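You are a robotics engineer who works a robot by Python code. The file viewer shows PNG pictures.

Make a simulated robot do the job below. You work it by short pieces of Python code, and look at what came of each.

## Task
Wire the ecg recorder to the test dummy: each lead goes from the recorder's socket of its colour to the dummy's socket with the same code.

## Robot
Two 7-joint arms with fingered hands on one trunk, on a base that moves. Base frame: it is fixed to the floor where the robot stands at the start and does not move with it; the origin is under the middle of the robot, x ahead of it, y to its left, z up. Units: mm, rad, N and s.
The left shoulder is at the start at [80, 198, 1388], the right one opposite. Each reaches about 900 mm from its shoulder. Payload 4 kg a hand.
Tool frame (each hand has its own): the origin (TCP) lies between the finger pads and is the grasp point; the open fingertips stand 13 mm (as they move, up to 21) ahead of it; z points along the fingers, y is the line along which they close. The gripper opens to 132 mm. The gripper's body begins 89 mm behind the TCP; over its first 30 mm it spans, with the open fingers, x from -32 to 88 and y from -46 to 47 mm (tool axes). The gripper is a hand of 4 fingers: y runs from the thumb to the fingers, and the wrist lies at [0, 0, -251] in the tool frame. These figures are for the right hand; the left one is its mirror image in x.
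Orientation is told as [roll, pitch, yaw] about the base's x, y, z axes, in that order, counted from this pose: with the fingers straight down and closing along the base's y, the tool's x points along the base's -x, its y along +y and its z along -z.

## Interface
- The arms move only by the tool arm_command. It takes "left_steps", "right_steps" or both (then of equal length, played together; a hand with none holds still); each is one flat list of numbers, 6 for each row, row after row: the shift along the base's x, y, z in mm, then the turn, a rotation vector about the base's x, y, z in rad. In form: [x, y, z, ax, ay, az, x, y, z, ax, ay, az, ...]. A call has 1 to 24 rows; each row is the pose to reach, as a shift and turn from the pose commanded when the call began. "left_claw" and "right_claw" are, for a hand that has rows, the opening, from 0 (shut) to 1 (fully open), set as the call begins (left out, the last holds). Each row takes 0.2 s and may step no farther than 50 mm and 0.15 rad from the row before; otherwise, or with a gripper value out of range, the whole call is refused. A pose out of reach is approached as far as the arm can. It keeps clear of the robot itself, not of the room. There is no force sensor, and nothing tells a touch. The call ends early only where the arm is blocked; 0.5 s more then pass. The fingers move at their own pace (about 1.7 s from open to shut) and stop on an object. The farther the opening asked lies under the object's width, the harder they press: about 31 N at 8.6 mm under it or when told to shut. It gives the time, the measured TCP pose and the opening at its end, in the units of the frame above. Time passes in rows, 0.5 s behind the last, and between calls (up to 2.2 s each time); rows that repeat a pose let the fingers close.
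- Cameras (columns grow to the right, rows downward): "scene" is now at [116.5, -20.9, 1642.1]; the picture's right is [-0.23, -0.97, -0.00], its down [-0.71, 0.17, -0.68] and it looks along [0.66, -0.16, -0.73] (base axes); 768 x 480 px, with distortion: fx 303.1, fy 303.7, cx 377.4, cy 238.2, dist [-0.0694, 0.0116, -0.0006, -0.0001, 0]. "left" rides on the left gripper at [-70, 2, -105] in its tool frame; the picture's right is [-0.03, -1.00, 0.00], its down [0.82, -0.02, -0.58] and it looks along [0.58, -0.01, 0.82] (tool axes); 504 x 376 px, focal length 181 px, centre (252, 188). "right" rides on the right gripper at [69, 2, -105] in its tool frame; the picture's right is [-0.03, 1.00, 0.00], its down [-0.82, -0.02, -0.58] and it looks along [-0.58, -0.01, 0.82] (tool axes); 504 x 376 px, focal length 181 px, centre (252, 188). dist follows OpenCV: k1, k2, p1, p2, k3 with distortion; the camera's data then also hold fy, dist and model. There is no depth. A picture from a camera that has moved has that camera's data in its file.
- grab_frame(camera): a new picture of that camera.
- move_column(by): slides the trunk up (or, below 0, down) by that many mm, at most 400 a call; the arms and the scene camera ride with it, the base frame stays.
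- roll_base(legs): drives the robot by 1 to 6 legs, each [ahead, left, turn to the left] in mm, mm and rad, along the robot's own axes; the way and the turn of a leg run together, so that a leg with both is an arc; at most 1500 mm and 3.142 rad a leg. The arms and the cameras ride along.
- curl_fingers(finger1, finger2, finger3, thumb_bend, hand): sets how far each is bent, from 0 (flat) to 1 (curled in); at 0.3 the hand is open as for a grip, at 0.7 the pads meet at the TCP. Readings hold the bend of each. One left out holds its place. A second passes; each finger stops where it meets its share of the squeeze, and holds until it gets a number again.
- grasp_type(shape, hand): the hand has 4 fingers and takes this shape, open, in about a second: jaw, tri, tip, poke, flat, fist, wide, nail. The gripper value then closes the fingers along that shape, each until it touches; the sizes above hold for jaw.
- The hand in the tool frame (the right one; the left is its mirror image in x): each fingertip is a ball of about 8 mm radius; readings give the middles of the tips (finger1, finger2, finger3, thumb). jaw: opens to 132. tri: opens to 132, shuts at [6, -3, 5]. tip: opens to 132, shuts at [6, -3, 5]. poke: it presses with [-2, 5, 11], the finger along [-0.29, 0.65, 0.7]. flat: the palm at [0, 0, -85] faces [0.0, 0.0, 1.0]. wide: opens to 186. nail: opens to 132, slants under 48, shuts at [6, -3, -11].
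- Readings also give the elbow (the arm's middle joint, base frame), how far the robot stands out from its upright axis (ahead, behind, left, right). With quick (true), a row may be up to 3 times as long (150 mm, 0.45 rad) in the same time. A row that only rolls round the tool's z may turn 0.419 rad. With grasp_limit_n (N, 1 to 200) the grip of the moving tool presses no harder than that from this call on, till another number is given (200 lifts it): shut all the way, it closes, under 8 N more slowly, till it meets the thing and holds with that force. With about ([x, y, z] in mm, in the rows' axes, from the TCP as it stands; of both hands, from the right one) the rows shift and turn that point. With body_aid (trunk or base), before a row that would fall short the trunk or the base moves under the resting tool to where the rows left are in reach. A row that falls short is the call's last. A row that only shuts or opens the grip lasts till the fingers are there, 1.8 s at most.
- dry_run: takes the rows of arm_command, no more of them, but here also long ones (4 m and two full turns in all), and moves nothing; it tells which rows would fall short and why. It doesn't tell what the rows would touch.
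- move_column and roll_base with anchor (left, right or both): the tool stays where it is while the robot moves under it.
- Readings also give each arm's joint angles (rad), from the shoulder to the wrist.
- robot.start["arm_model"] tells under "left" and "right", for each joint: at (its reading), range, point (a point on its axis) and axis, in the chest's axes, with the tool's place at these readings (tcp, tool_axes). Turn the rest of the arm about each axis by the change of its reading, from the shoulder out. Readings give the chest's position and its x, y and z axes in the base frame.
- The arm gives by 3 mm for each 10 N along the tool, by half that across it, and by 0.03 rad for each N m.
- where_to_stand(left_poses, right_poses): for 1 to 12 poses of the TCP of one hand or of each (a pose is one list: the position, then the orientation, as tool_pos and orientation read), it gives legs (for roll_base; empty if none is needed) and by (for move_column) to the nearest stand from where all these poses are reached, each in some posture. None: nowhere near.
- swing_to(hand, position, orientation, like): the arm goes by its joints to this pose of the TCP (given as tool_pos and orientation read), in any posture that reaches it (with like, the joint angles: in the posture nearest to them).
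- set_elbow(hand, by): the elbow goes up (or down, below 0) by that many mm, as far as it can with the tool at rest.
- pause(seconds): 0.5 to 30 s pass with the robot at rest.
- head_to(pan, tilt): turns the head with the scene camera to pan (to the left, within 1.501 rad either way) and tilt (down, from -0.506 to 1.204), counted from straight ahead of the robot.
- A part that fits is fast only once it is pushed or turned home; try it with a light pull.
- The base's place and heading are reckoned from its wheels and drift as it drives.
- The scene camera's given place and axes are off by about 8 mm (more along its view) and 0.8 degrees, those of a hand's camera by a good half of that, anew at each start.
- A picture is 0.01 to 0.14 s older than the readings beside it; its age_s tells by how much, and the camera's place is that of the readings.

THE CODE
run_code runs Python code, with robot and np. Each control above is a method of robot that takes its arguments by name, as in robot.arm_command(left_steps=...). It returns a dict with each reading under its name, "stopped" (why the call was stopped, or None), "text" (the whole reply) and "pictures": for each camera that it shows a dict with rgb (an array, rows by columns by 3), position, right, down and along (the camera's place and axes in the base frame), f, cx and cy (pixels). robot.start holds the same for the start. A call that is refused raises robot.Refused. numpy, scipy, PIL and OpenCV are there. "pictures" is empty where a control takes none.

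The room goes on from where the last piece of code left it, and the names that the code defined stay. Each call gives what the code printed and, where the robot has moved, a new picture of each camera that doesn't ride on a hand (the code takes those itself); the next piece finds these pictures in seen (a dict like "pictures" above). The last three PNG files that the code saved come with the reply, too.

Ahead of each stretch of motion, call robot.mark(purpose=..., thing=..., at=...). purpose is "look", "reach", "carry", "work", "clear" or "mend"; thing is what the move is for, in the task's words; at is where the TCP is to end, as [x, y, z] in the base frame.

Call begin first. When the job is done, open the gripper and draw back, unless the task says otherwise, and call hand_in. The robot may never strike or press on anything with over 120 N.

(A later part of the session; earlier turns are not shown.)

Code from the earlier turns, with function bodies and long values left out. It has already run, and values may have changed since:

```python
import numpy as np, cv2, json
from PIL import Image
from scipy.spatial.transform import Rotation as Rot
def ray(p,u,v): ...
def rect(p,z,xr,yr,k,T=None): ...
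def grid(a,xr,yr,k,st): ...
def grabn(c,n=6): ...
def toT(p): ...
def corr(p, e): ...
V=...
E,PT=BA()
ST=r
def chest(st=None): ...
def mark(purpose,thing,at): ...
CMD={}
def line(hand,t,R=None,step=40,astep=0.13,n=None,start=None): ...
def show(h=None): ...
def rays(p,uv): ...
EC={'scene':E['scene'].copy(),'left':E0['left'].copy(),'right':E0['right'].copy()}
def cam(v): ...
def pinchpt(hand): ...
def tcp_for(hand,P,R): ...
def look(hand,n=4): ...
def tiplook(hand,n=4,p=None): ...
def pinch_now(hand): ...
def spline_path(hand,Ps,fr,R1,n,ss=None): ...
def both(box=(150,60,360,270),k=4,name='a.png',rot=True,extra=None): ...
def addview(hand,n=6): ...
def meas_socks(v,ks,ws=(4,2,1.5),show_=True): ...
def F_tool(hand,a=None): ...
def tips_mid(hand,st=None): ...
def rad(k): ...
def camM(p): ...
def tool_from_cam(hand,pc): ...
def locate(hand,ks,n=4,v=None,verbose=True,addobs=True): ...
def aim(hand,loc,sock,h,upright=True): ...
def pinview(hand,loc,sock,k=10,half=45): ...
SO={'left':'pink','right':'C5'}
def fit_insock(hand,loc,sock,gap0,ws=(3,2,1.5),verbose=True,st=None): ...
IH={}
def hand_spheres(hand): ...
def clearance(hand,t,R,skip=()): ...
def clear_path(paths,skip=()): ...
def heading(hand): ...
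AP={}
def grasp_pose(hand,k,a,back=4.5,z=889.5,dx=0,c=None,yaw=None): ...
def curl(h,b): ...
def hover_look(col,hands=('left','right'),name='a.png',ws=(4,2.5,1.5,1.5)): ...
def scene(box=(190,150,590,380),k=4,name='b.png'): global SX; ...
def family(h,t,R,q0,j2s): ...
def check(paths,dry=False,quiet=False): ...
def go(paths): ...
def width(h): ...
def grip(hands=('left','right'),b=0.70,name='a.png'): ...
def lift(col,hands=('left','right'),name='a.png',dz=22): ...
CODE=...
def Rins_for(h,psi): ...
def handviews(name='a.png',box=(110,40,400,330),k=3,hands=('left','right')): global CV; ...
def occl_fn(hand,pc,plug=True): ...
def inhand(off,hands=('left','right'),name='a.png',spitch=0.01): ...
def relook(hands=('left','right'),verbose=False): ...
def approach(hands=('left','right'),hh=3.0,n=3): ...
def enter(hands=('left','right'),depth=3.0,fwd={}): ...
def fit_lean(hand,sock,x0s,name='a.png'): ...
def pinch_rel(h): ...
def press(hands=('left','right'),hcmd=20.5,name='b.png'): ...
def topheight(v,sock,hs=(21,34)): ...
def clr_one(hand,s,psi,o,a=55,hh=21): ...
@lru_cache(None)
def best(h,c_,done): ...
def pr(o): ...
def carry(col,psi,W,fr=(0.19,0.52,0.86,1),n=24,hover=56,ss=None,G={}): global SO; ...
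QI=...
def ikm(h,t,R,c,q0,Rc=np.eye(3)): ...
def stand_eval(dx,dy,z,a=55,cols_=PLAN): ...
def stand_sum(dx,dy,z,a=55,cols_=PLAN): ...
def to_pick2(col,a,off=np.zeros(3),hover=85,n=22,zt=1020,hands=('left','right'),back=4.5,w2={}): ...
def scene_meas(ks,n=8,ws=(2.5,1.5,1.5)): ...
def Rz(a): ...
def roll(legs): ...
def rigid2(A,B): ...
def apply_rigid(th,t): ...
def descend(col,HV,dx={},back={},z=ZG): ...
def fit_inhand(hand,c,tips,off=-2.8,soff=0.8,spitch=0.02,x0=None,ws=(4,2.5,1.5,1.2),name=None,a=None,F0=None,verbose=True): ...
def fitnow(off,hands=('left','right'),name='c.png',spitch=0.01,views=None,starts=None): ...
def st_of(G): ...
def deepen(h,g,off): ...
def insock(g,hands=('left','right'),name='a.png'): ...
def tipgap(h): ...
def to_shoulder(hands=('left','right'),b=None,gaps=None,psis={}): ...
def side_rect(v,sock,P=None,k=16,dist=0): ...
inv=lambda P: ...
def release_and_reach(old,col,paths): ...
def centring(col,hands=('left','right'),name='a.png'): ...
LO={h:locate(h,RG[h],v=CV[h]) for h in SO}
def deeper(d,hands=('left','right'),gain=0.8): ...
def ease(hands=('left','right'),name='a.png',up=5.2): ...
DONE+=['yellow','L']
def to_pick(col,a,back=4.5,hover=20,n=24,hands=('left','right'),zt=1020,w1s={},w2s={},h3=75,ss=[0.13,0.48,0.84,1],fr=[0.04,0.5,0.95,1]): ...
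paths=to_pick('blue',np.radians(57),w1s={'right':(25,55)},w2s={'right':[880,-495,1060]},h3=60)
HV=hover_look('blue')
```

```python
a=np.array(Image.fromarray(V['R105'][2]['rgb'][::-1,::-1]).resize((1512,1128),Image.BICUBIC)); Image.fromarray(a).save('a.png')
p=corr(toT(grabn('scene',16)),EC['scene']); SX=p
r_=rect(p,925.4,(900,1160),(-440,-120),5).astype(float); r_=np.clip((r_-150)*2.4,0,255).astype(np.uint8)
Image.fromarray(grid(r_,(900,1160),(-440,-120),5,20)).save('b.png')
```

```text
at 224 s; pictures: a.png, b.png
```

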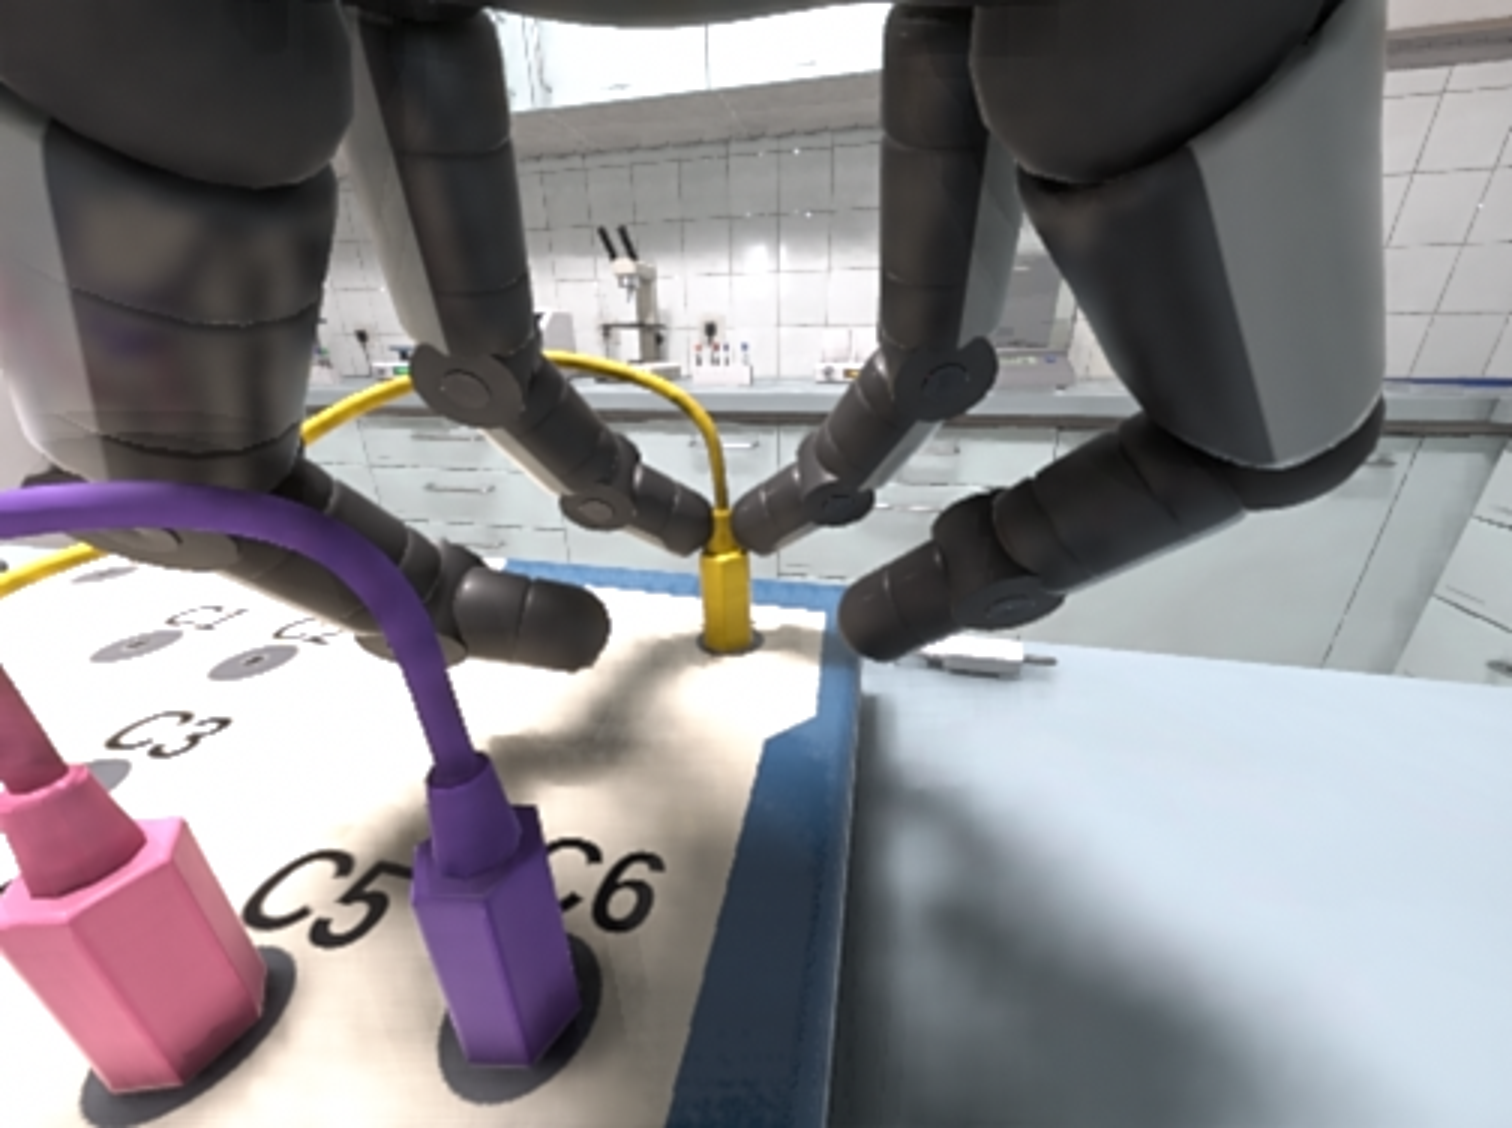

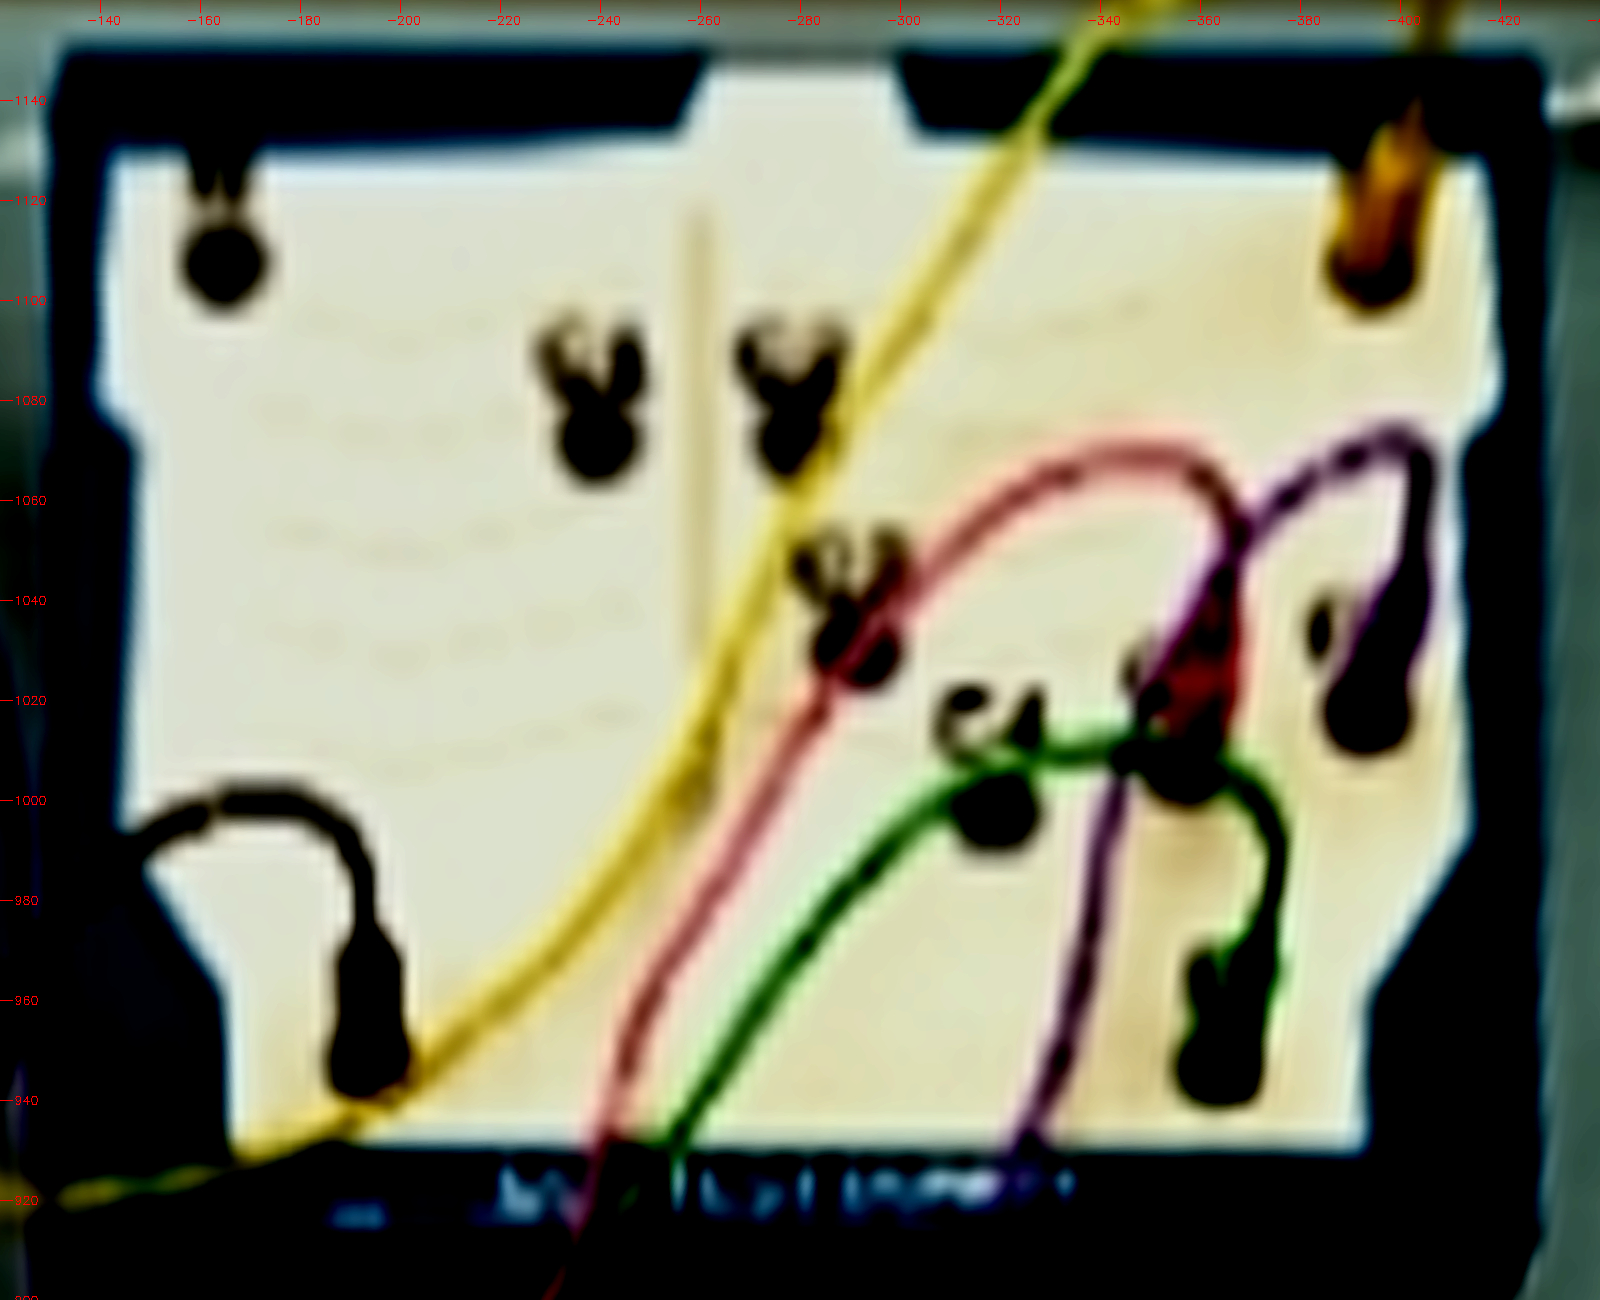

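```python
def on_sheet(c,uv,poly,cs,z=925.4):
    o,d=ray(c,*uv); best=None
    for s in np.arange(20,400,0.5):
        X=o+d*s; o2=cs['position']; Y=o2+(X-o2)*(z-o2[2])/(X[2]-o2[2]); P=np.array(poly,float)
        T_=np.vstack([P[i]+(P[i+1]-P[i])*np.linspace(0,1,30)[:,None] for i in range(len(P)-1)]); e=np.linalg.norm(T_-Y[:2],axis=1).min()
        if best is None or e<best[0]: best=(e,X)
    return best
poly=[(1175,-372),(1160,-350),(1150,-338),(1132,-324),(1100,-305),(1080,-292),(1060,-279),(1030,-268),(1000,-255),(970,-232),(945,-203)]
for u,v in[(0,583),(95,548),(305,437),(410,382),(560,356)]:
    print(on_sheet(cam('R105'),(503-(u/3-0.33),375-(v/3-0.33)),poly,SX))
print(SX['position'])
```

```text
(np.float64(0.3166195660788279), array([1040.27, -282.64,  961.51]))
(np.float64(0.18543506107450775), array([1049.58, -290.67,  965.12]))
(np.float64(0.173778449617609), array([1075.64, -313.58,  981.59]))
(np.float64(0.3062184557110536), array([1088.04, -330.52,  991.62]))
(np.float64(3.85093654042057), array([1102.88, -357.87,  996.27]))
[ 432.06 -199.85 1638.11]
at 224 s; pictures: none, as the robot has not moved
```

```python
descend('blue',HV,dx={'left':-0.5,'right':-0.6},back={'right':5.0},z={'left':888.9,'right':889.0}); CE=centring('blue')
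```

```text
down {'left': [0.9, 0.2, 2.5], 'right': [1.0, 1.1, -0.1]}
left plug y in tool -1.91 along 2.1 yaw 1.6 [[17.8, 16.6, 5.6], [17.6, -16.3, 5.3]]
right plug y in tool 0.55 along 3.4 yaw 1.2 [[-17.2, 17.6, 4.8], [-18.2, -17.4, 6.2]]
at 225 s; pictures: scene, a.png
```

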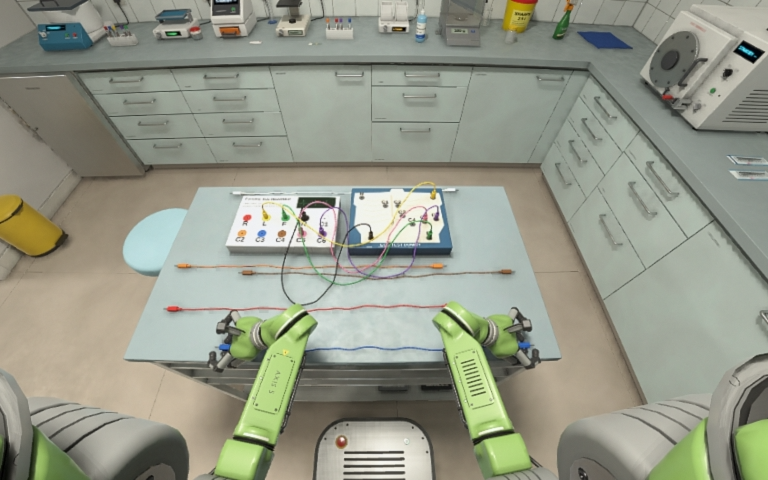

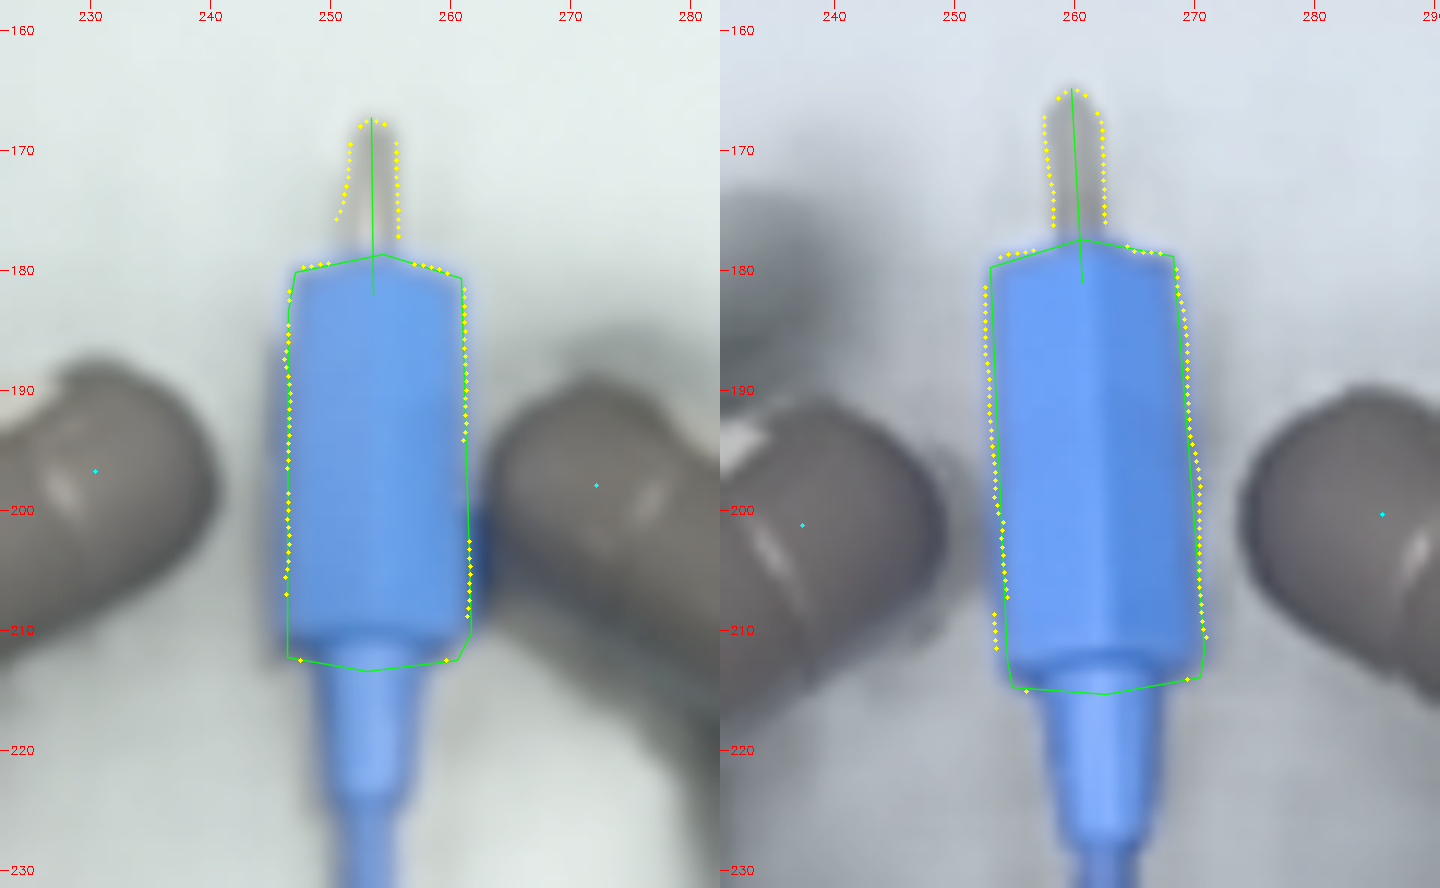

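```python
go({'left':line('left',CMD['left'][0]+[1.5,-1.5,-0.6],n=1)}); CE=centring('blue',('left',),name='c.png')
grip(name='b.png'); GST=ST
assert all(22<width(h)<27.5 for h in CMD)
lift('blue')
```

```text
left plug y in tool 0.17 along 3.6 yaw 0.9 [[17.8, 16.6, 5.6], [17.6, -16.3, 5.3]]
left width 24.0 [[17.4, 12.0, 7.1], [17.5, -12.0, 6.8]] err [0.09 0.58 2.85]
right width 25.5 [[-17.2, 10.4, 7.1], [-19.3, -15.0, 7.9]] err [0.59 2.55 2.08]
left width 24.0 [[17.4, 12.0, 7.1], [17.5, -12.0, 6.8]]
right width 24.3 [[-17.4, 6.0, 5.1], [-18.3, -18.0, 8.9]]
at 230 s; pictures: scene, c.png, b.png, a.png
```

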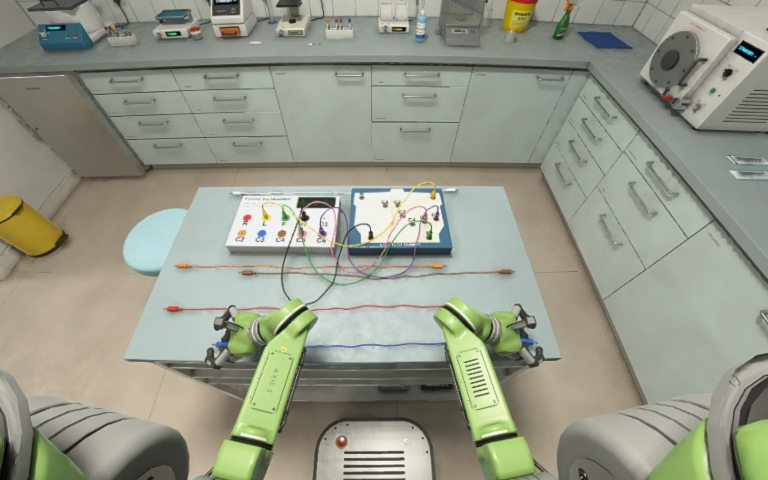

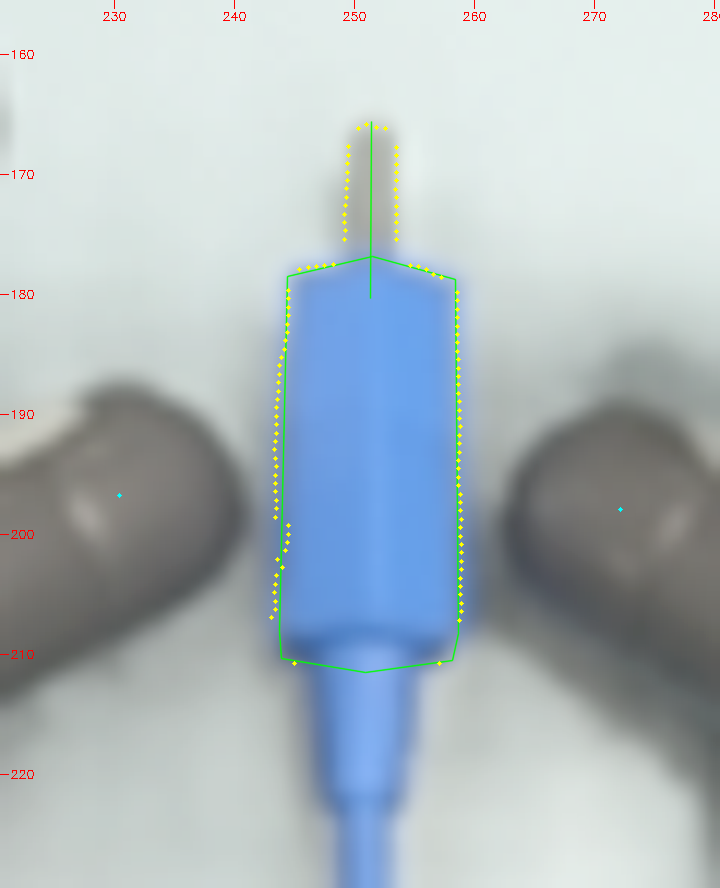

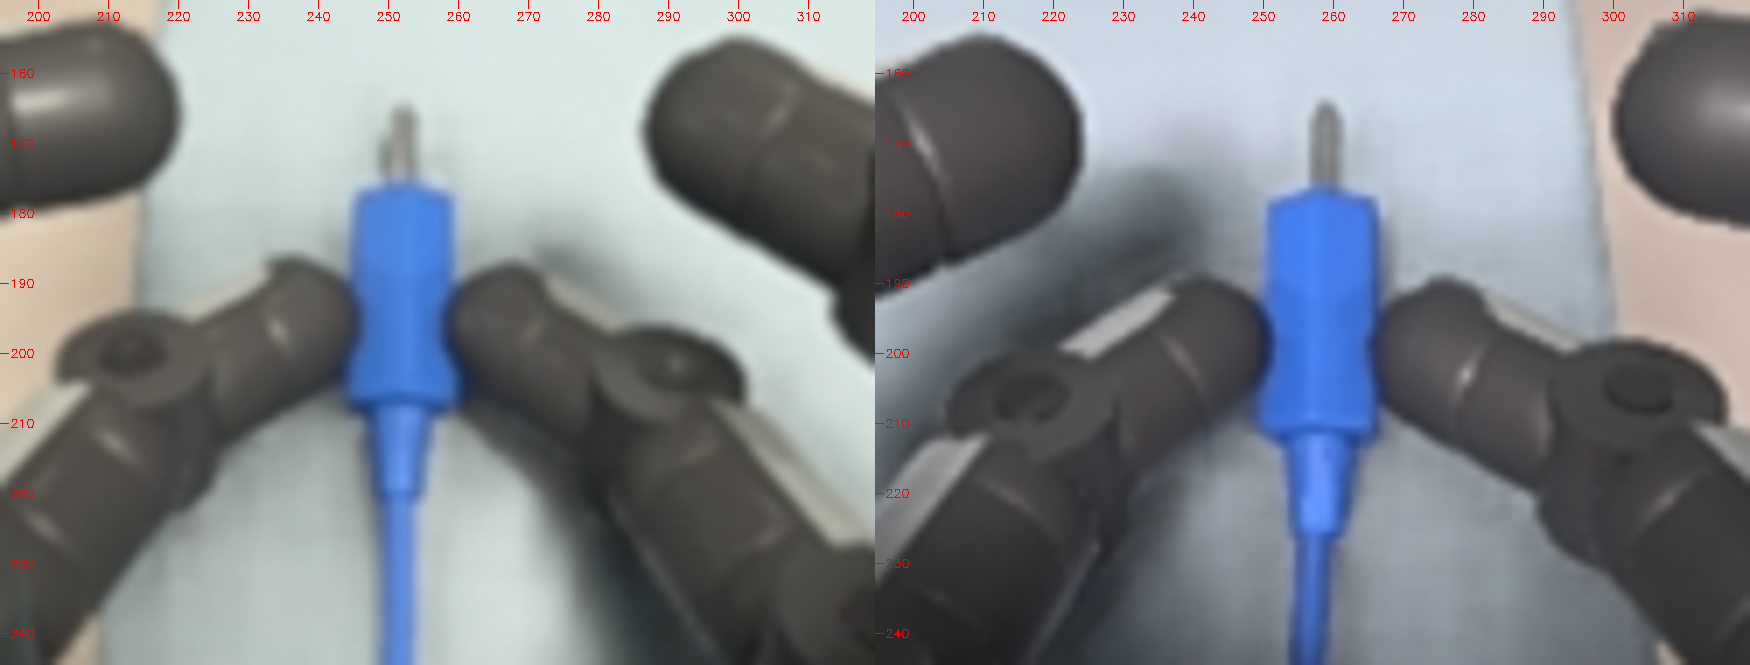

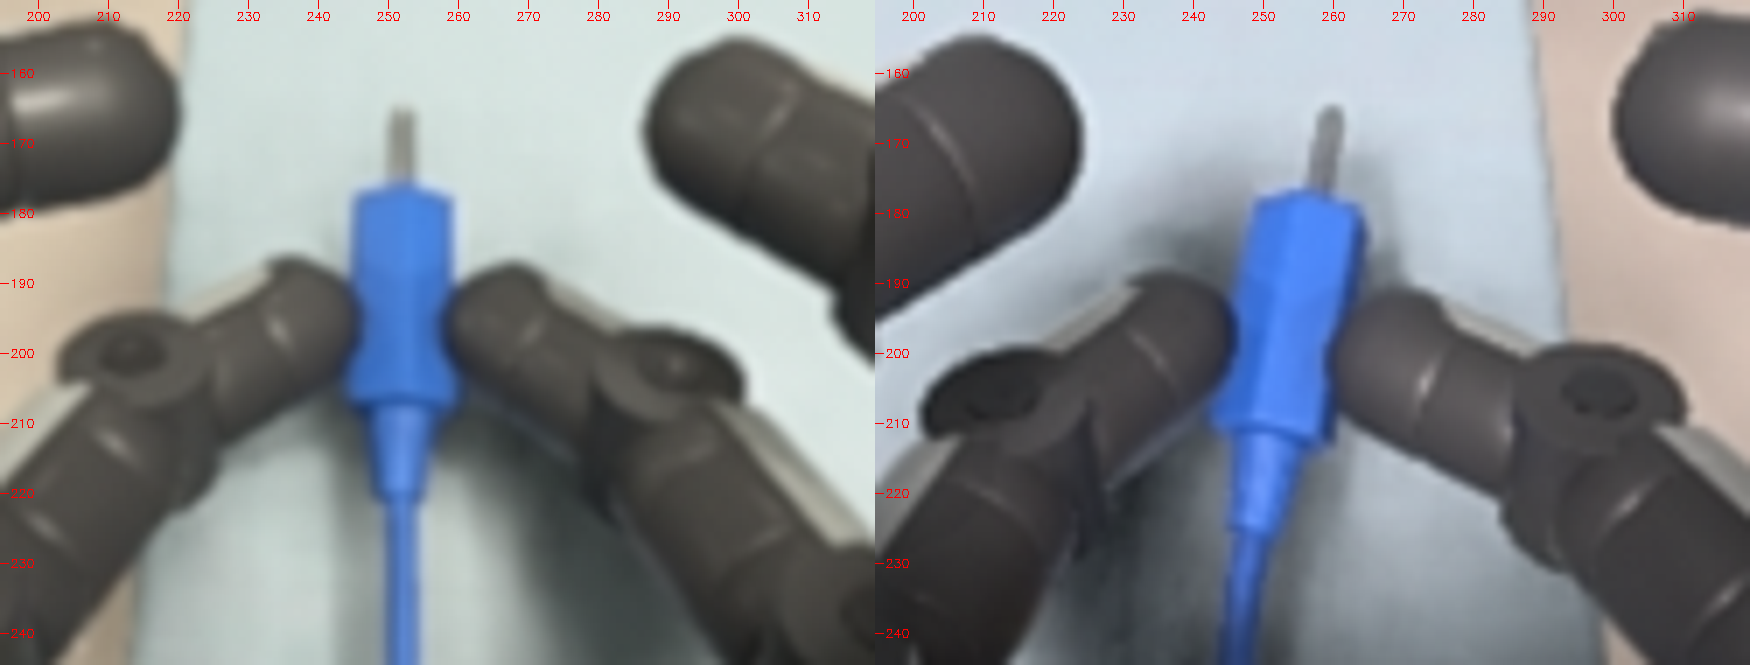

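```python
G=fitnow({'left':-3.6,'right':-2.8})
def scan_psi(h,sock,g,pl,hh=23):
    for ps in pl:
        R=Rins_for(h,ps); e=R@g['F'][:,0]; ax=np.cross(e,[0,0,-1.]); R=Rot.from_rotvec(ax/np.linalg.norm(ax)*np.arcsin(np.linalg.norm(ax))).as_matrix()@R
        t=PT['s_'+sock]+[0,0,-7.5]-R@g['tip']; ch,Rc=chest(); q,e_,m=ikm(h,t,R,ch,QI[h],Rc)
        c=clearance(h,t,R); print(h,ps,'box %.1f plugs %.1f'%(c['box'],c['plugs']),'ik %.0f J4 %.2f margin %.0f'%(e_,q[3],m))
scan_psi('right','C3',G['right'],range(-30,21,5)); scan_psi('left','blue',G['left'],(-40,-25,-10))
```

```text
left [ 3.87 -0.34 -3.63] [0.49 1.37 8.1 ] tip [ 4.19  0.39 34.51] px [251.79 164.8 ] score 62
right [ 4.67  0.21 -2.8 ] [  0.26 -11.93  -8.36] tip [-3.69  0.24 34.21] px [259.99 164.8 ] score 61
right -30 box 4.2 plugs 32.0 ik 0 J4 0.14 margin 69
right -25 box 4.2 plugs 36.2 ik 0 J4 0.18 margin 69
right -20 box 4.2 plugs 31.3 ik 0 J4 0.23 margin 69
right -15 box 4.2 plugs 26.1 ik 0 J4 0.28 margin 69
right -10 box 4.2 plugs 21.9 ik 0 J4 0.33 margin 69
right -5 box 4.2 plugs 19.7 ik 0 J4 0.37 margin 69
right 0 box 4.2 plugs 19.8 ik 0 J4 0.42 margin 68
right 5 box 4.2 plugs 22.3 ik 0 J4 0.45 margin 68
right 10 box 4.2 plugs 21.4 ik 0 J4 0.48 margin 68
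right 15 box 4.2 plugs 16.8 ik 0 J4 0.50 margin 67
right 20 box 4.2 plugs 12.5 ik 0 J4 0.52 margin 67
left -40 box 10.0 plugs 40.0 ik 0 J4 0.50 margin 89
left -25 box 10.0 plugs 44.6 ik 0 J4 0.62 margin 64
left -10 box 9.9 plugs 49.0 ik 0 J4 0.71 margin 48
at 230 s; pictures: c.png
```

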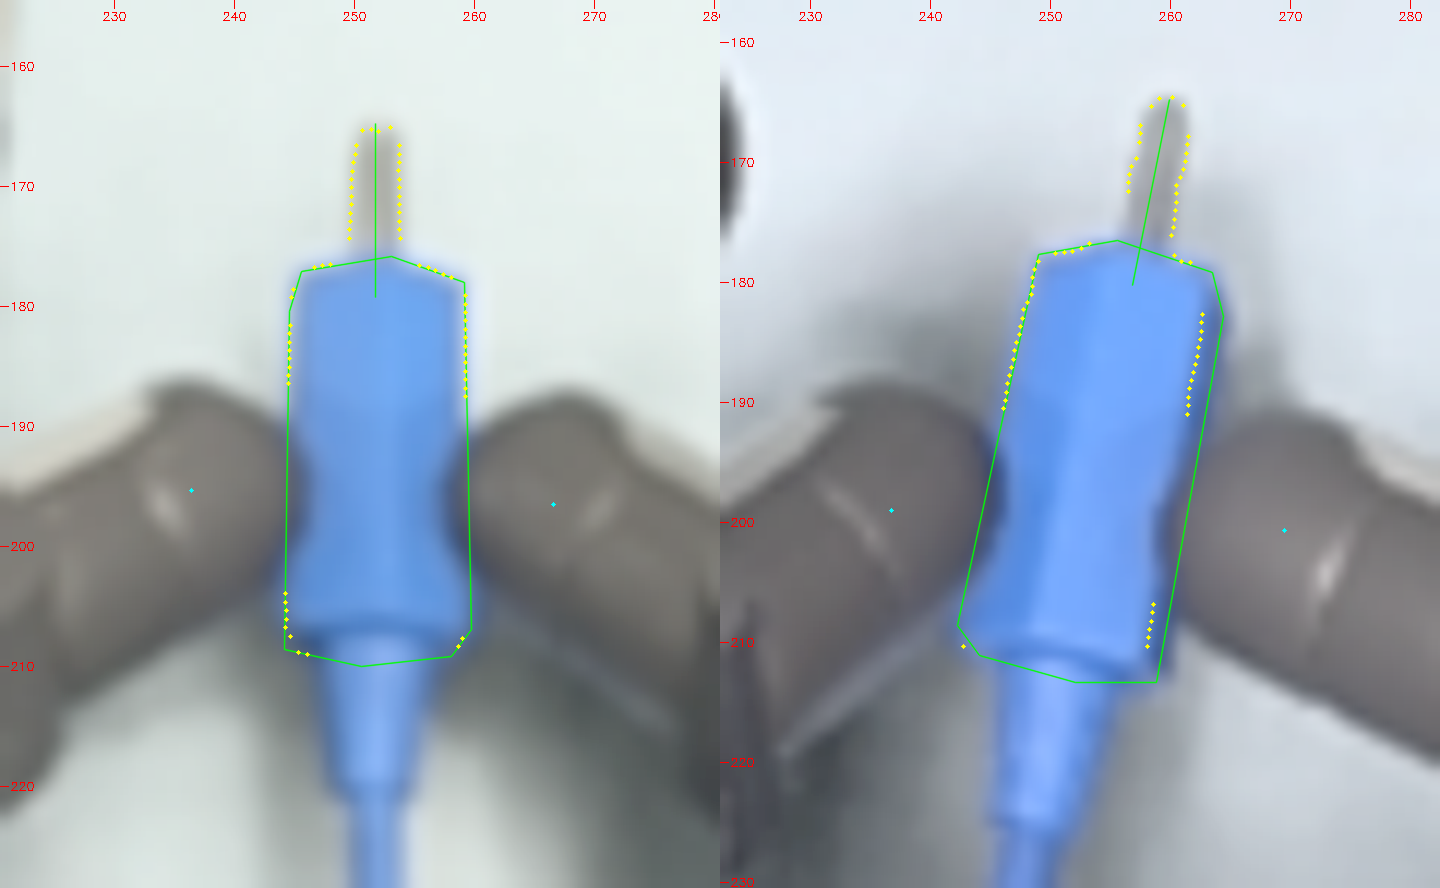

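```python
def carry(col,psi,W,fr=(0.19,0.52,0.86,1),n=24,hover=24,ss=None,G={},backoff=1.0):
    global SO
    SO={'left':col,'right':CODE[col]}; paths={}
    for h in psi:
        R=Rins_for(h,psi[h]); d=np.array([np.cos(np.radians(psi[h])),np.sin(np.radians(psi[h])),0])
        e=R@G[h]['F'][:,0]; ax=np.cross(e,[0,0,-1.]); R=Rot.from_rotvec(ax/np.linalg.norm(ax)*np.arcsin(np.linalg.norm(ax))).as_matrix()@R
        P=PT['s_'+SO[h]]+[0,0,hover]-d*backoff+R@(pinchpt(h)-G[h]['tip'])
        paths[h]=spline_path(h,list(W[h])+[P],list(fr),R,n,ss)
    return paths
W={'left':[[715,160,1000],[815,165,1030],[900,158,1005]],'right':[[720,-505,1005],[855,-365,1060],[990,-298,1040]]}
paths=carry('blue',{'left':-25,'right':8},W,G=G)
clear_path(paths); assert check(paths,True)
mark('carry','blue lead',paths['left'][-1][0]); go(paths)
handviews(); scene((190,130,480,340),6)
show()
```

```text
left {'table': '41@0', 'box': '41@23', 'plugs': '54@23'}
right {'table': '41@0', 'box': '36@23', 'plugs': '39@23'}
hands apart 216
left 24 step 21 0.119 ik 0.4 min [-0.14 -0.79  0.98  0.75 -0.26 -2.31 -2.34] max [ 0.46 -0.    1.33  1.35  0.9  -1.61 -1.97] end [ 0.43 -0.    0.98  0.75  0.89 -1.61 -1.97] | trunk margin 17 row 7
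right 24 step 36 0.121 ik 0.4 min [-0.3  -0.8   0.82  0.74 -0.28 -2.56 -2.32] max [-0.12  0.15  1.43  1.28  0.46 -1.39 -1.08] end [-0.27  0.15  0.82  0.75  0.13 -1.39 -1.08] | trunk margin 24 row 1
every row is in reach
left t [947.61 137.83 977.4 ] err [ 1.77 -0.31  1.14] [4.98 1.07 0.57] q [0.428, -0.016, 1.005, 0.75, 0.89, -1.607, -1.969] 
   w 40.2 [0.62, 0.67, 0.67, 0.44] [[-17.9, 27.1, -11.5], [18.6, 10.9, 7.1], [17.5, -12.0, 6.8], [-17.9, -28.1, -10.4]]
right t [1007.41 -285.6   974.4 ] err [ 0.12  3.   -1.29] [-2.77 -2.26 -2.31] q [-0.281, 0.126, 0.859, 0.728, 0.117, -1.377, -1.068] 
   w 41.4 [0.62, 0.71, 0.63, 0.43] [[18.5, 27.8, -10.1], [-17.9, 8.0, 2.3], [-17.5, -17.5, 9.7], [18.3, -29.2, -11.5]]
at 236 s; pictures: scene, a.png, b.png
```

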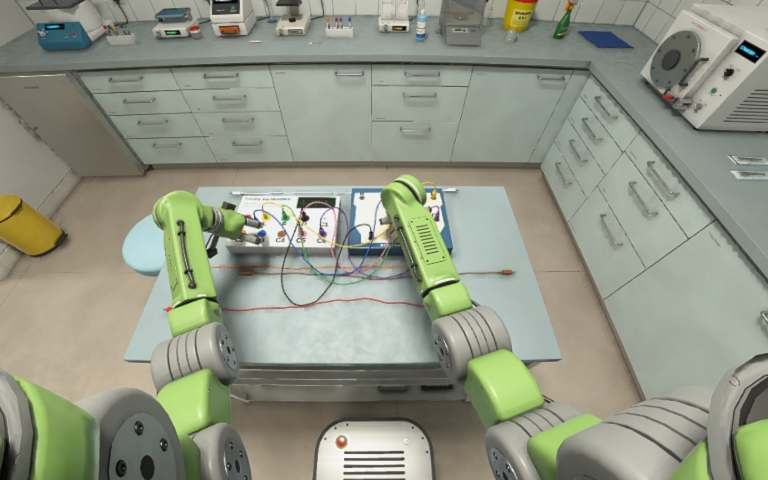

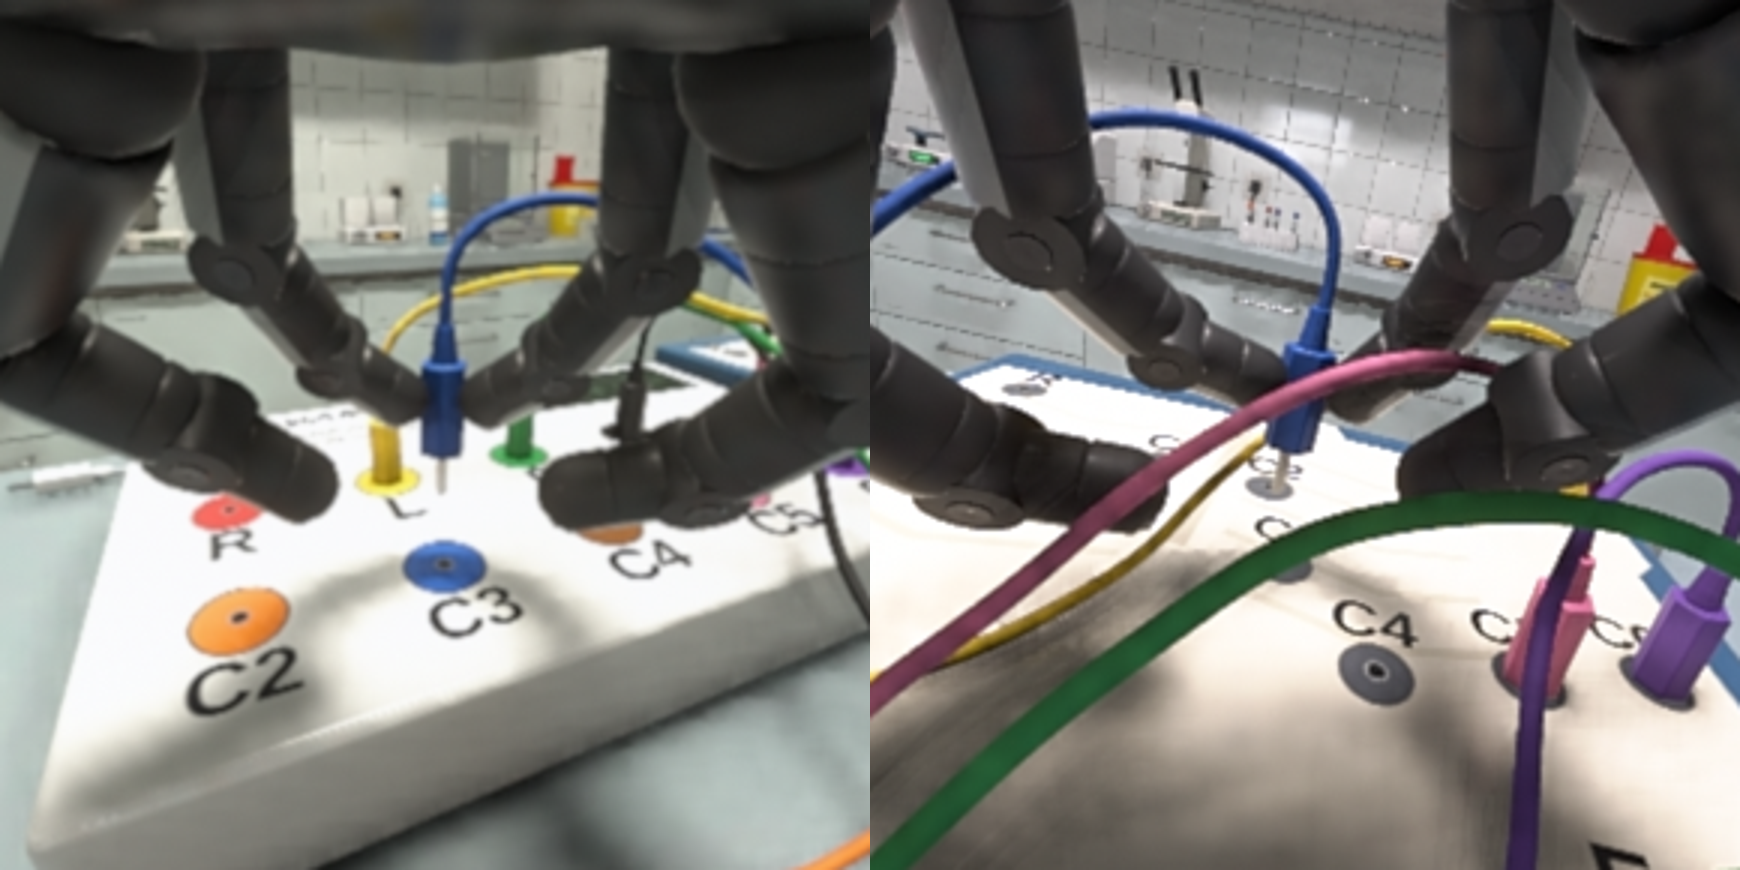

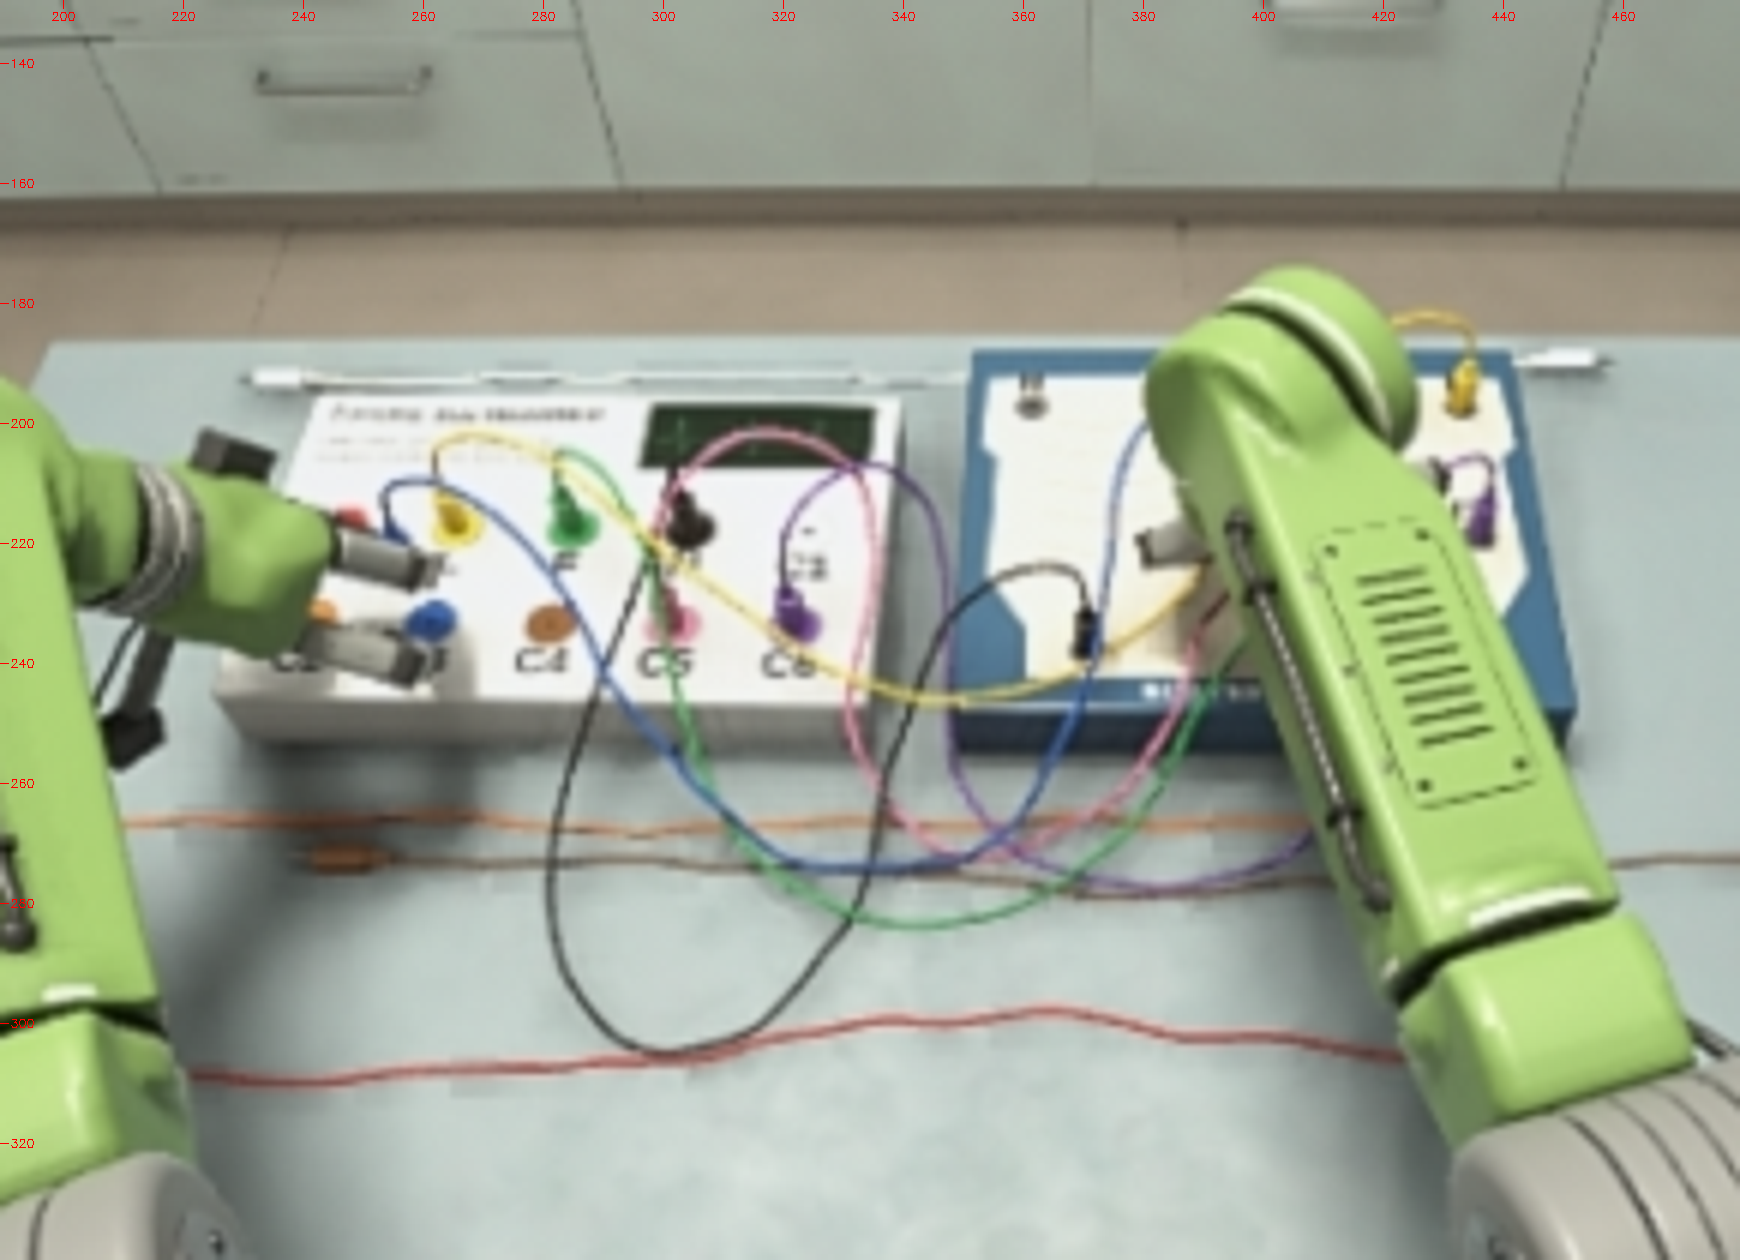

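```python
IH.update(fitnow({'left':-3.6,'right':-3.4},views=CV,starts={'left':st_of(G)['left'],'right':[(4,0,-0.21,-0.15),(4,0,-0.26,-0.3),(4,0,-0.26,-0.5),(3,1,-0.22,-0.4)]},name='a.png'))
RG={'left':['blue','orange'],'right':['C4','C2']}
LO={h:locate(h,RG[h],v=CV[h]) for h in SO}
for h in SO: aim(h,LO[h],SO[h],3.0)
Image.fromarray(np.hstack([pinview(h,LO[h],SO[h]) for h in SO])).save('b.png')
```

```text
left [ 4.06  0.43 -3.63] [ 0.15 -0.26  1.88] tip [ 4.52 -0.26 34.6 ] px [252.51 165.11] score 49
right [ 4.57 -0.28 -3.41] [  0.02 -14.39 -16.99] tip [-4.22  3.24 33.04] px [263.77 165.98] score 56
L108 dv [-0.03  0.77  0.1 ] n {'blue': 36, 'orange': 36} {'blue': [-0.01, 0.0], 'orange': [0.14, -0.02]} t-cmd [ 1.32 -0.29  1.  ]
R109 dv [ 0.05  0.07 -0.11] n {'C4': 36, 'C2': 29} {'C4': [0.0, -0.0], 'C2': [-0.03, -0.09]} t-cmd [-0.9   2.35 -0.63]
left blue tip: fwd 0.68 left 1.00 up 25.12  tilt fwd -0.3 left 1.8 deg
right C3 tip: fwd -3.39 left 4.72 up 24.00  tilt fwd -0.9 left 2.1 deg
at 236 s; pictures: a.png, b.png
```

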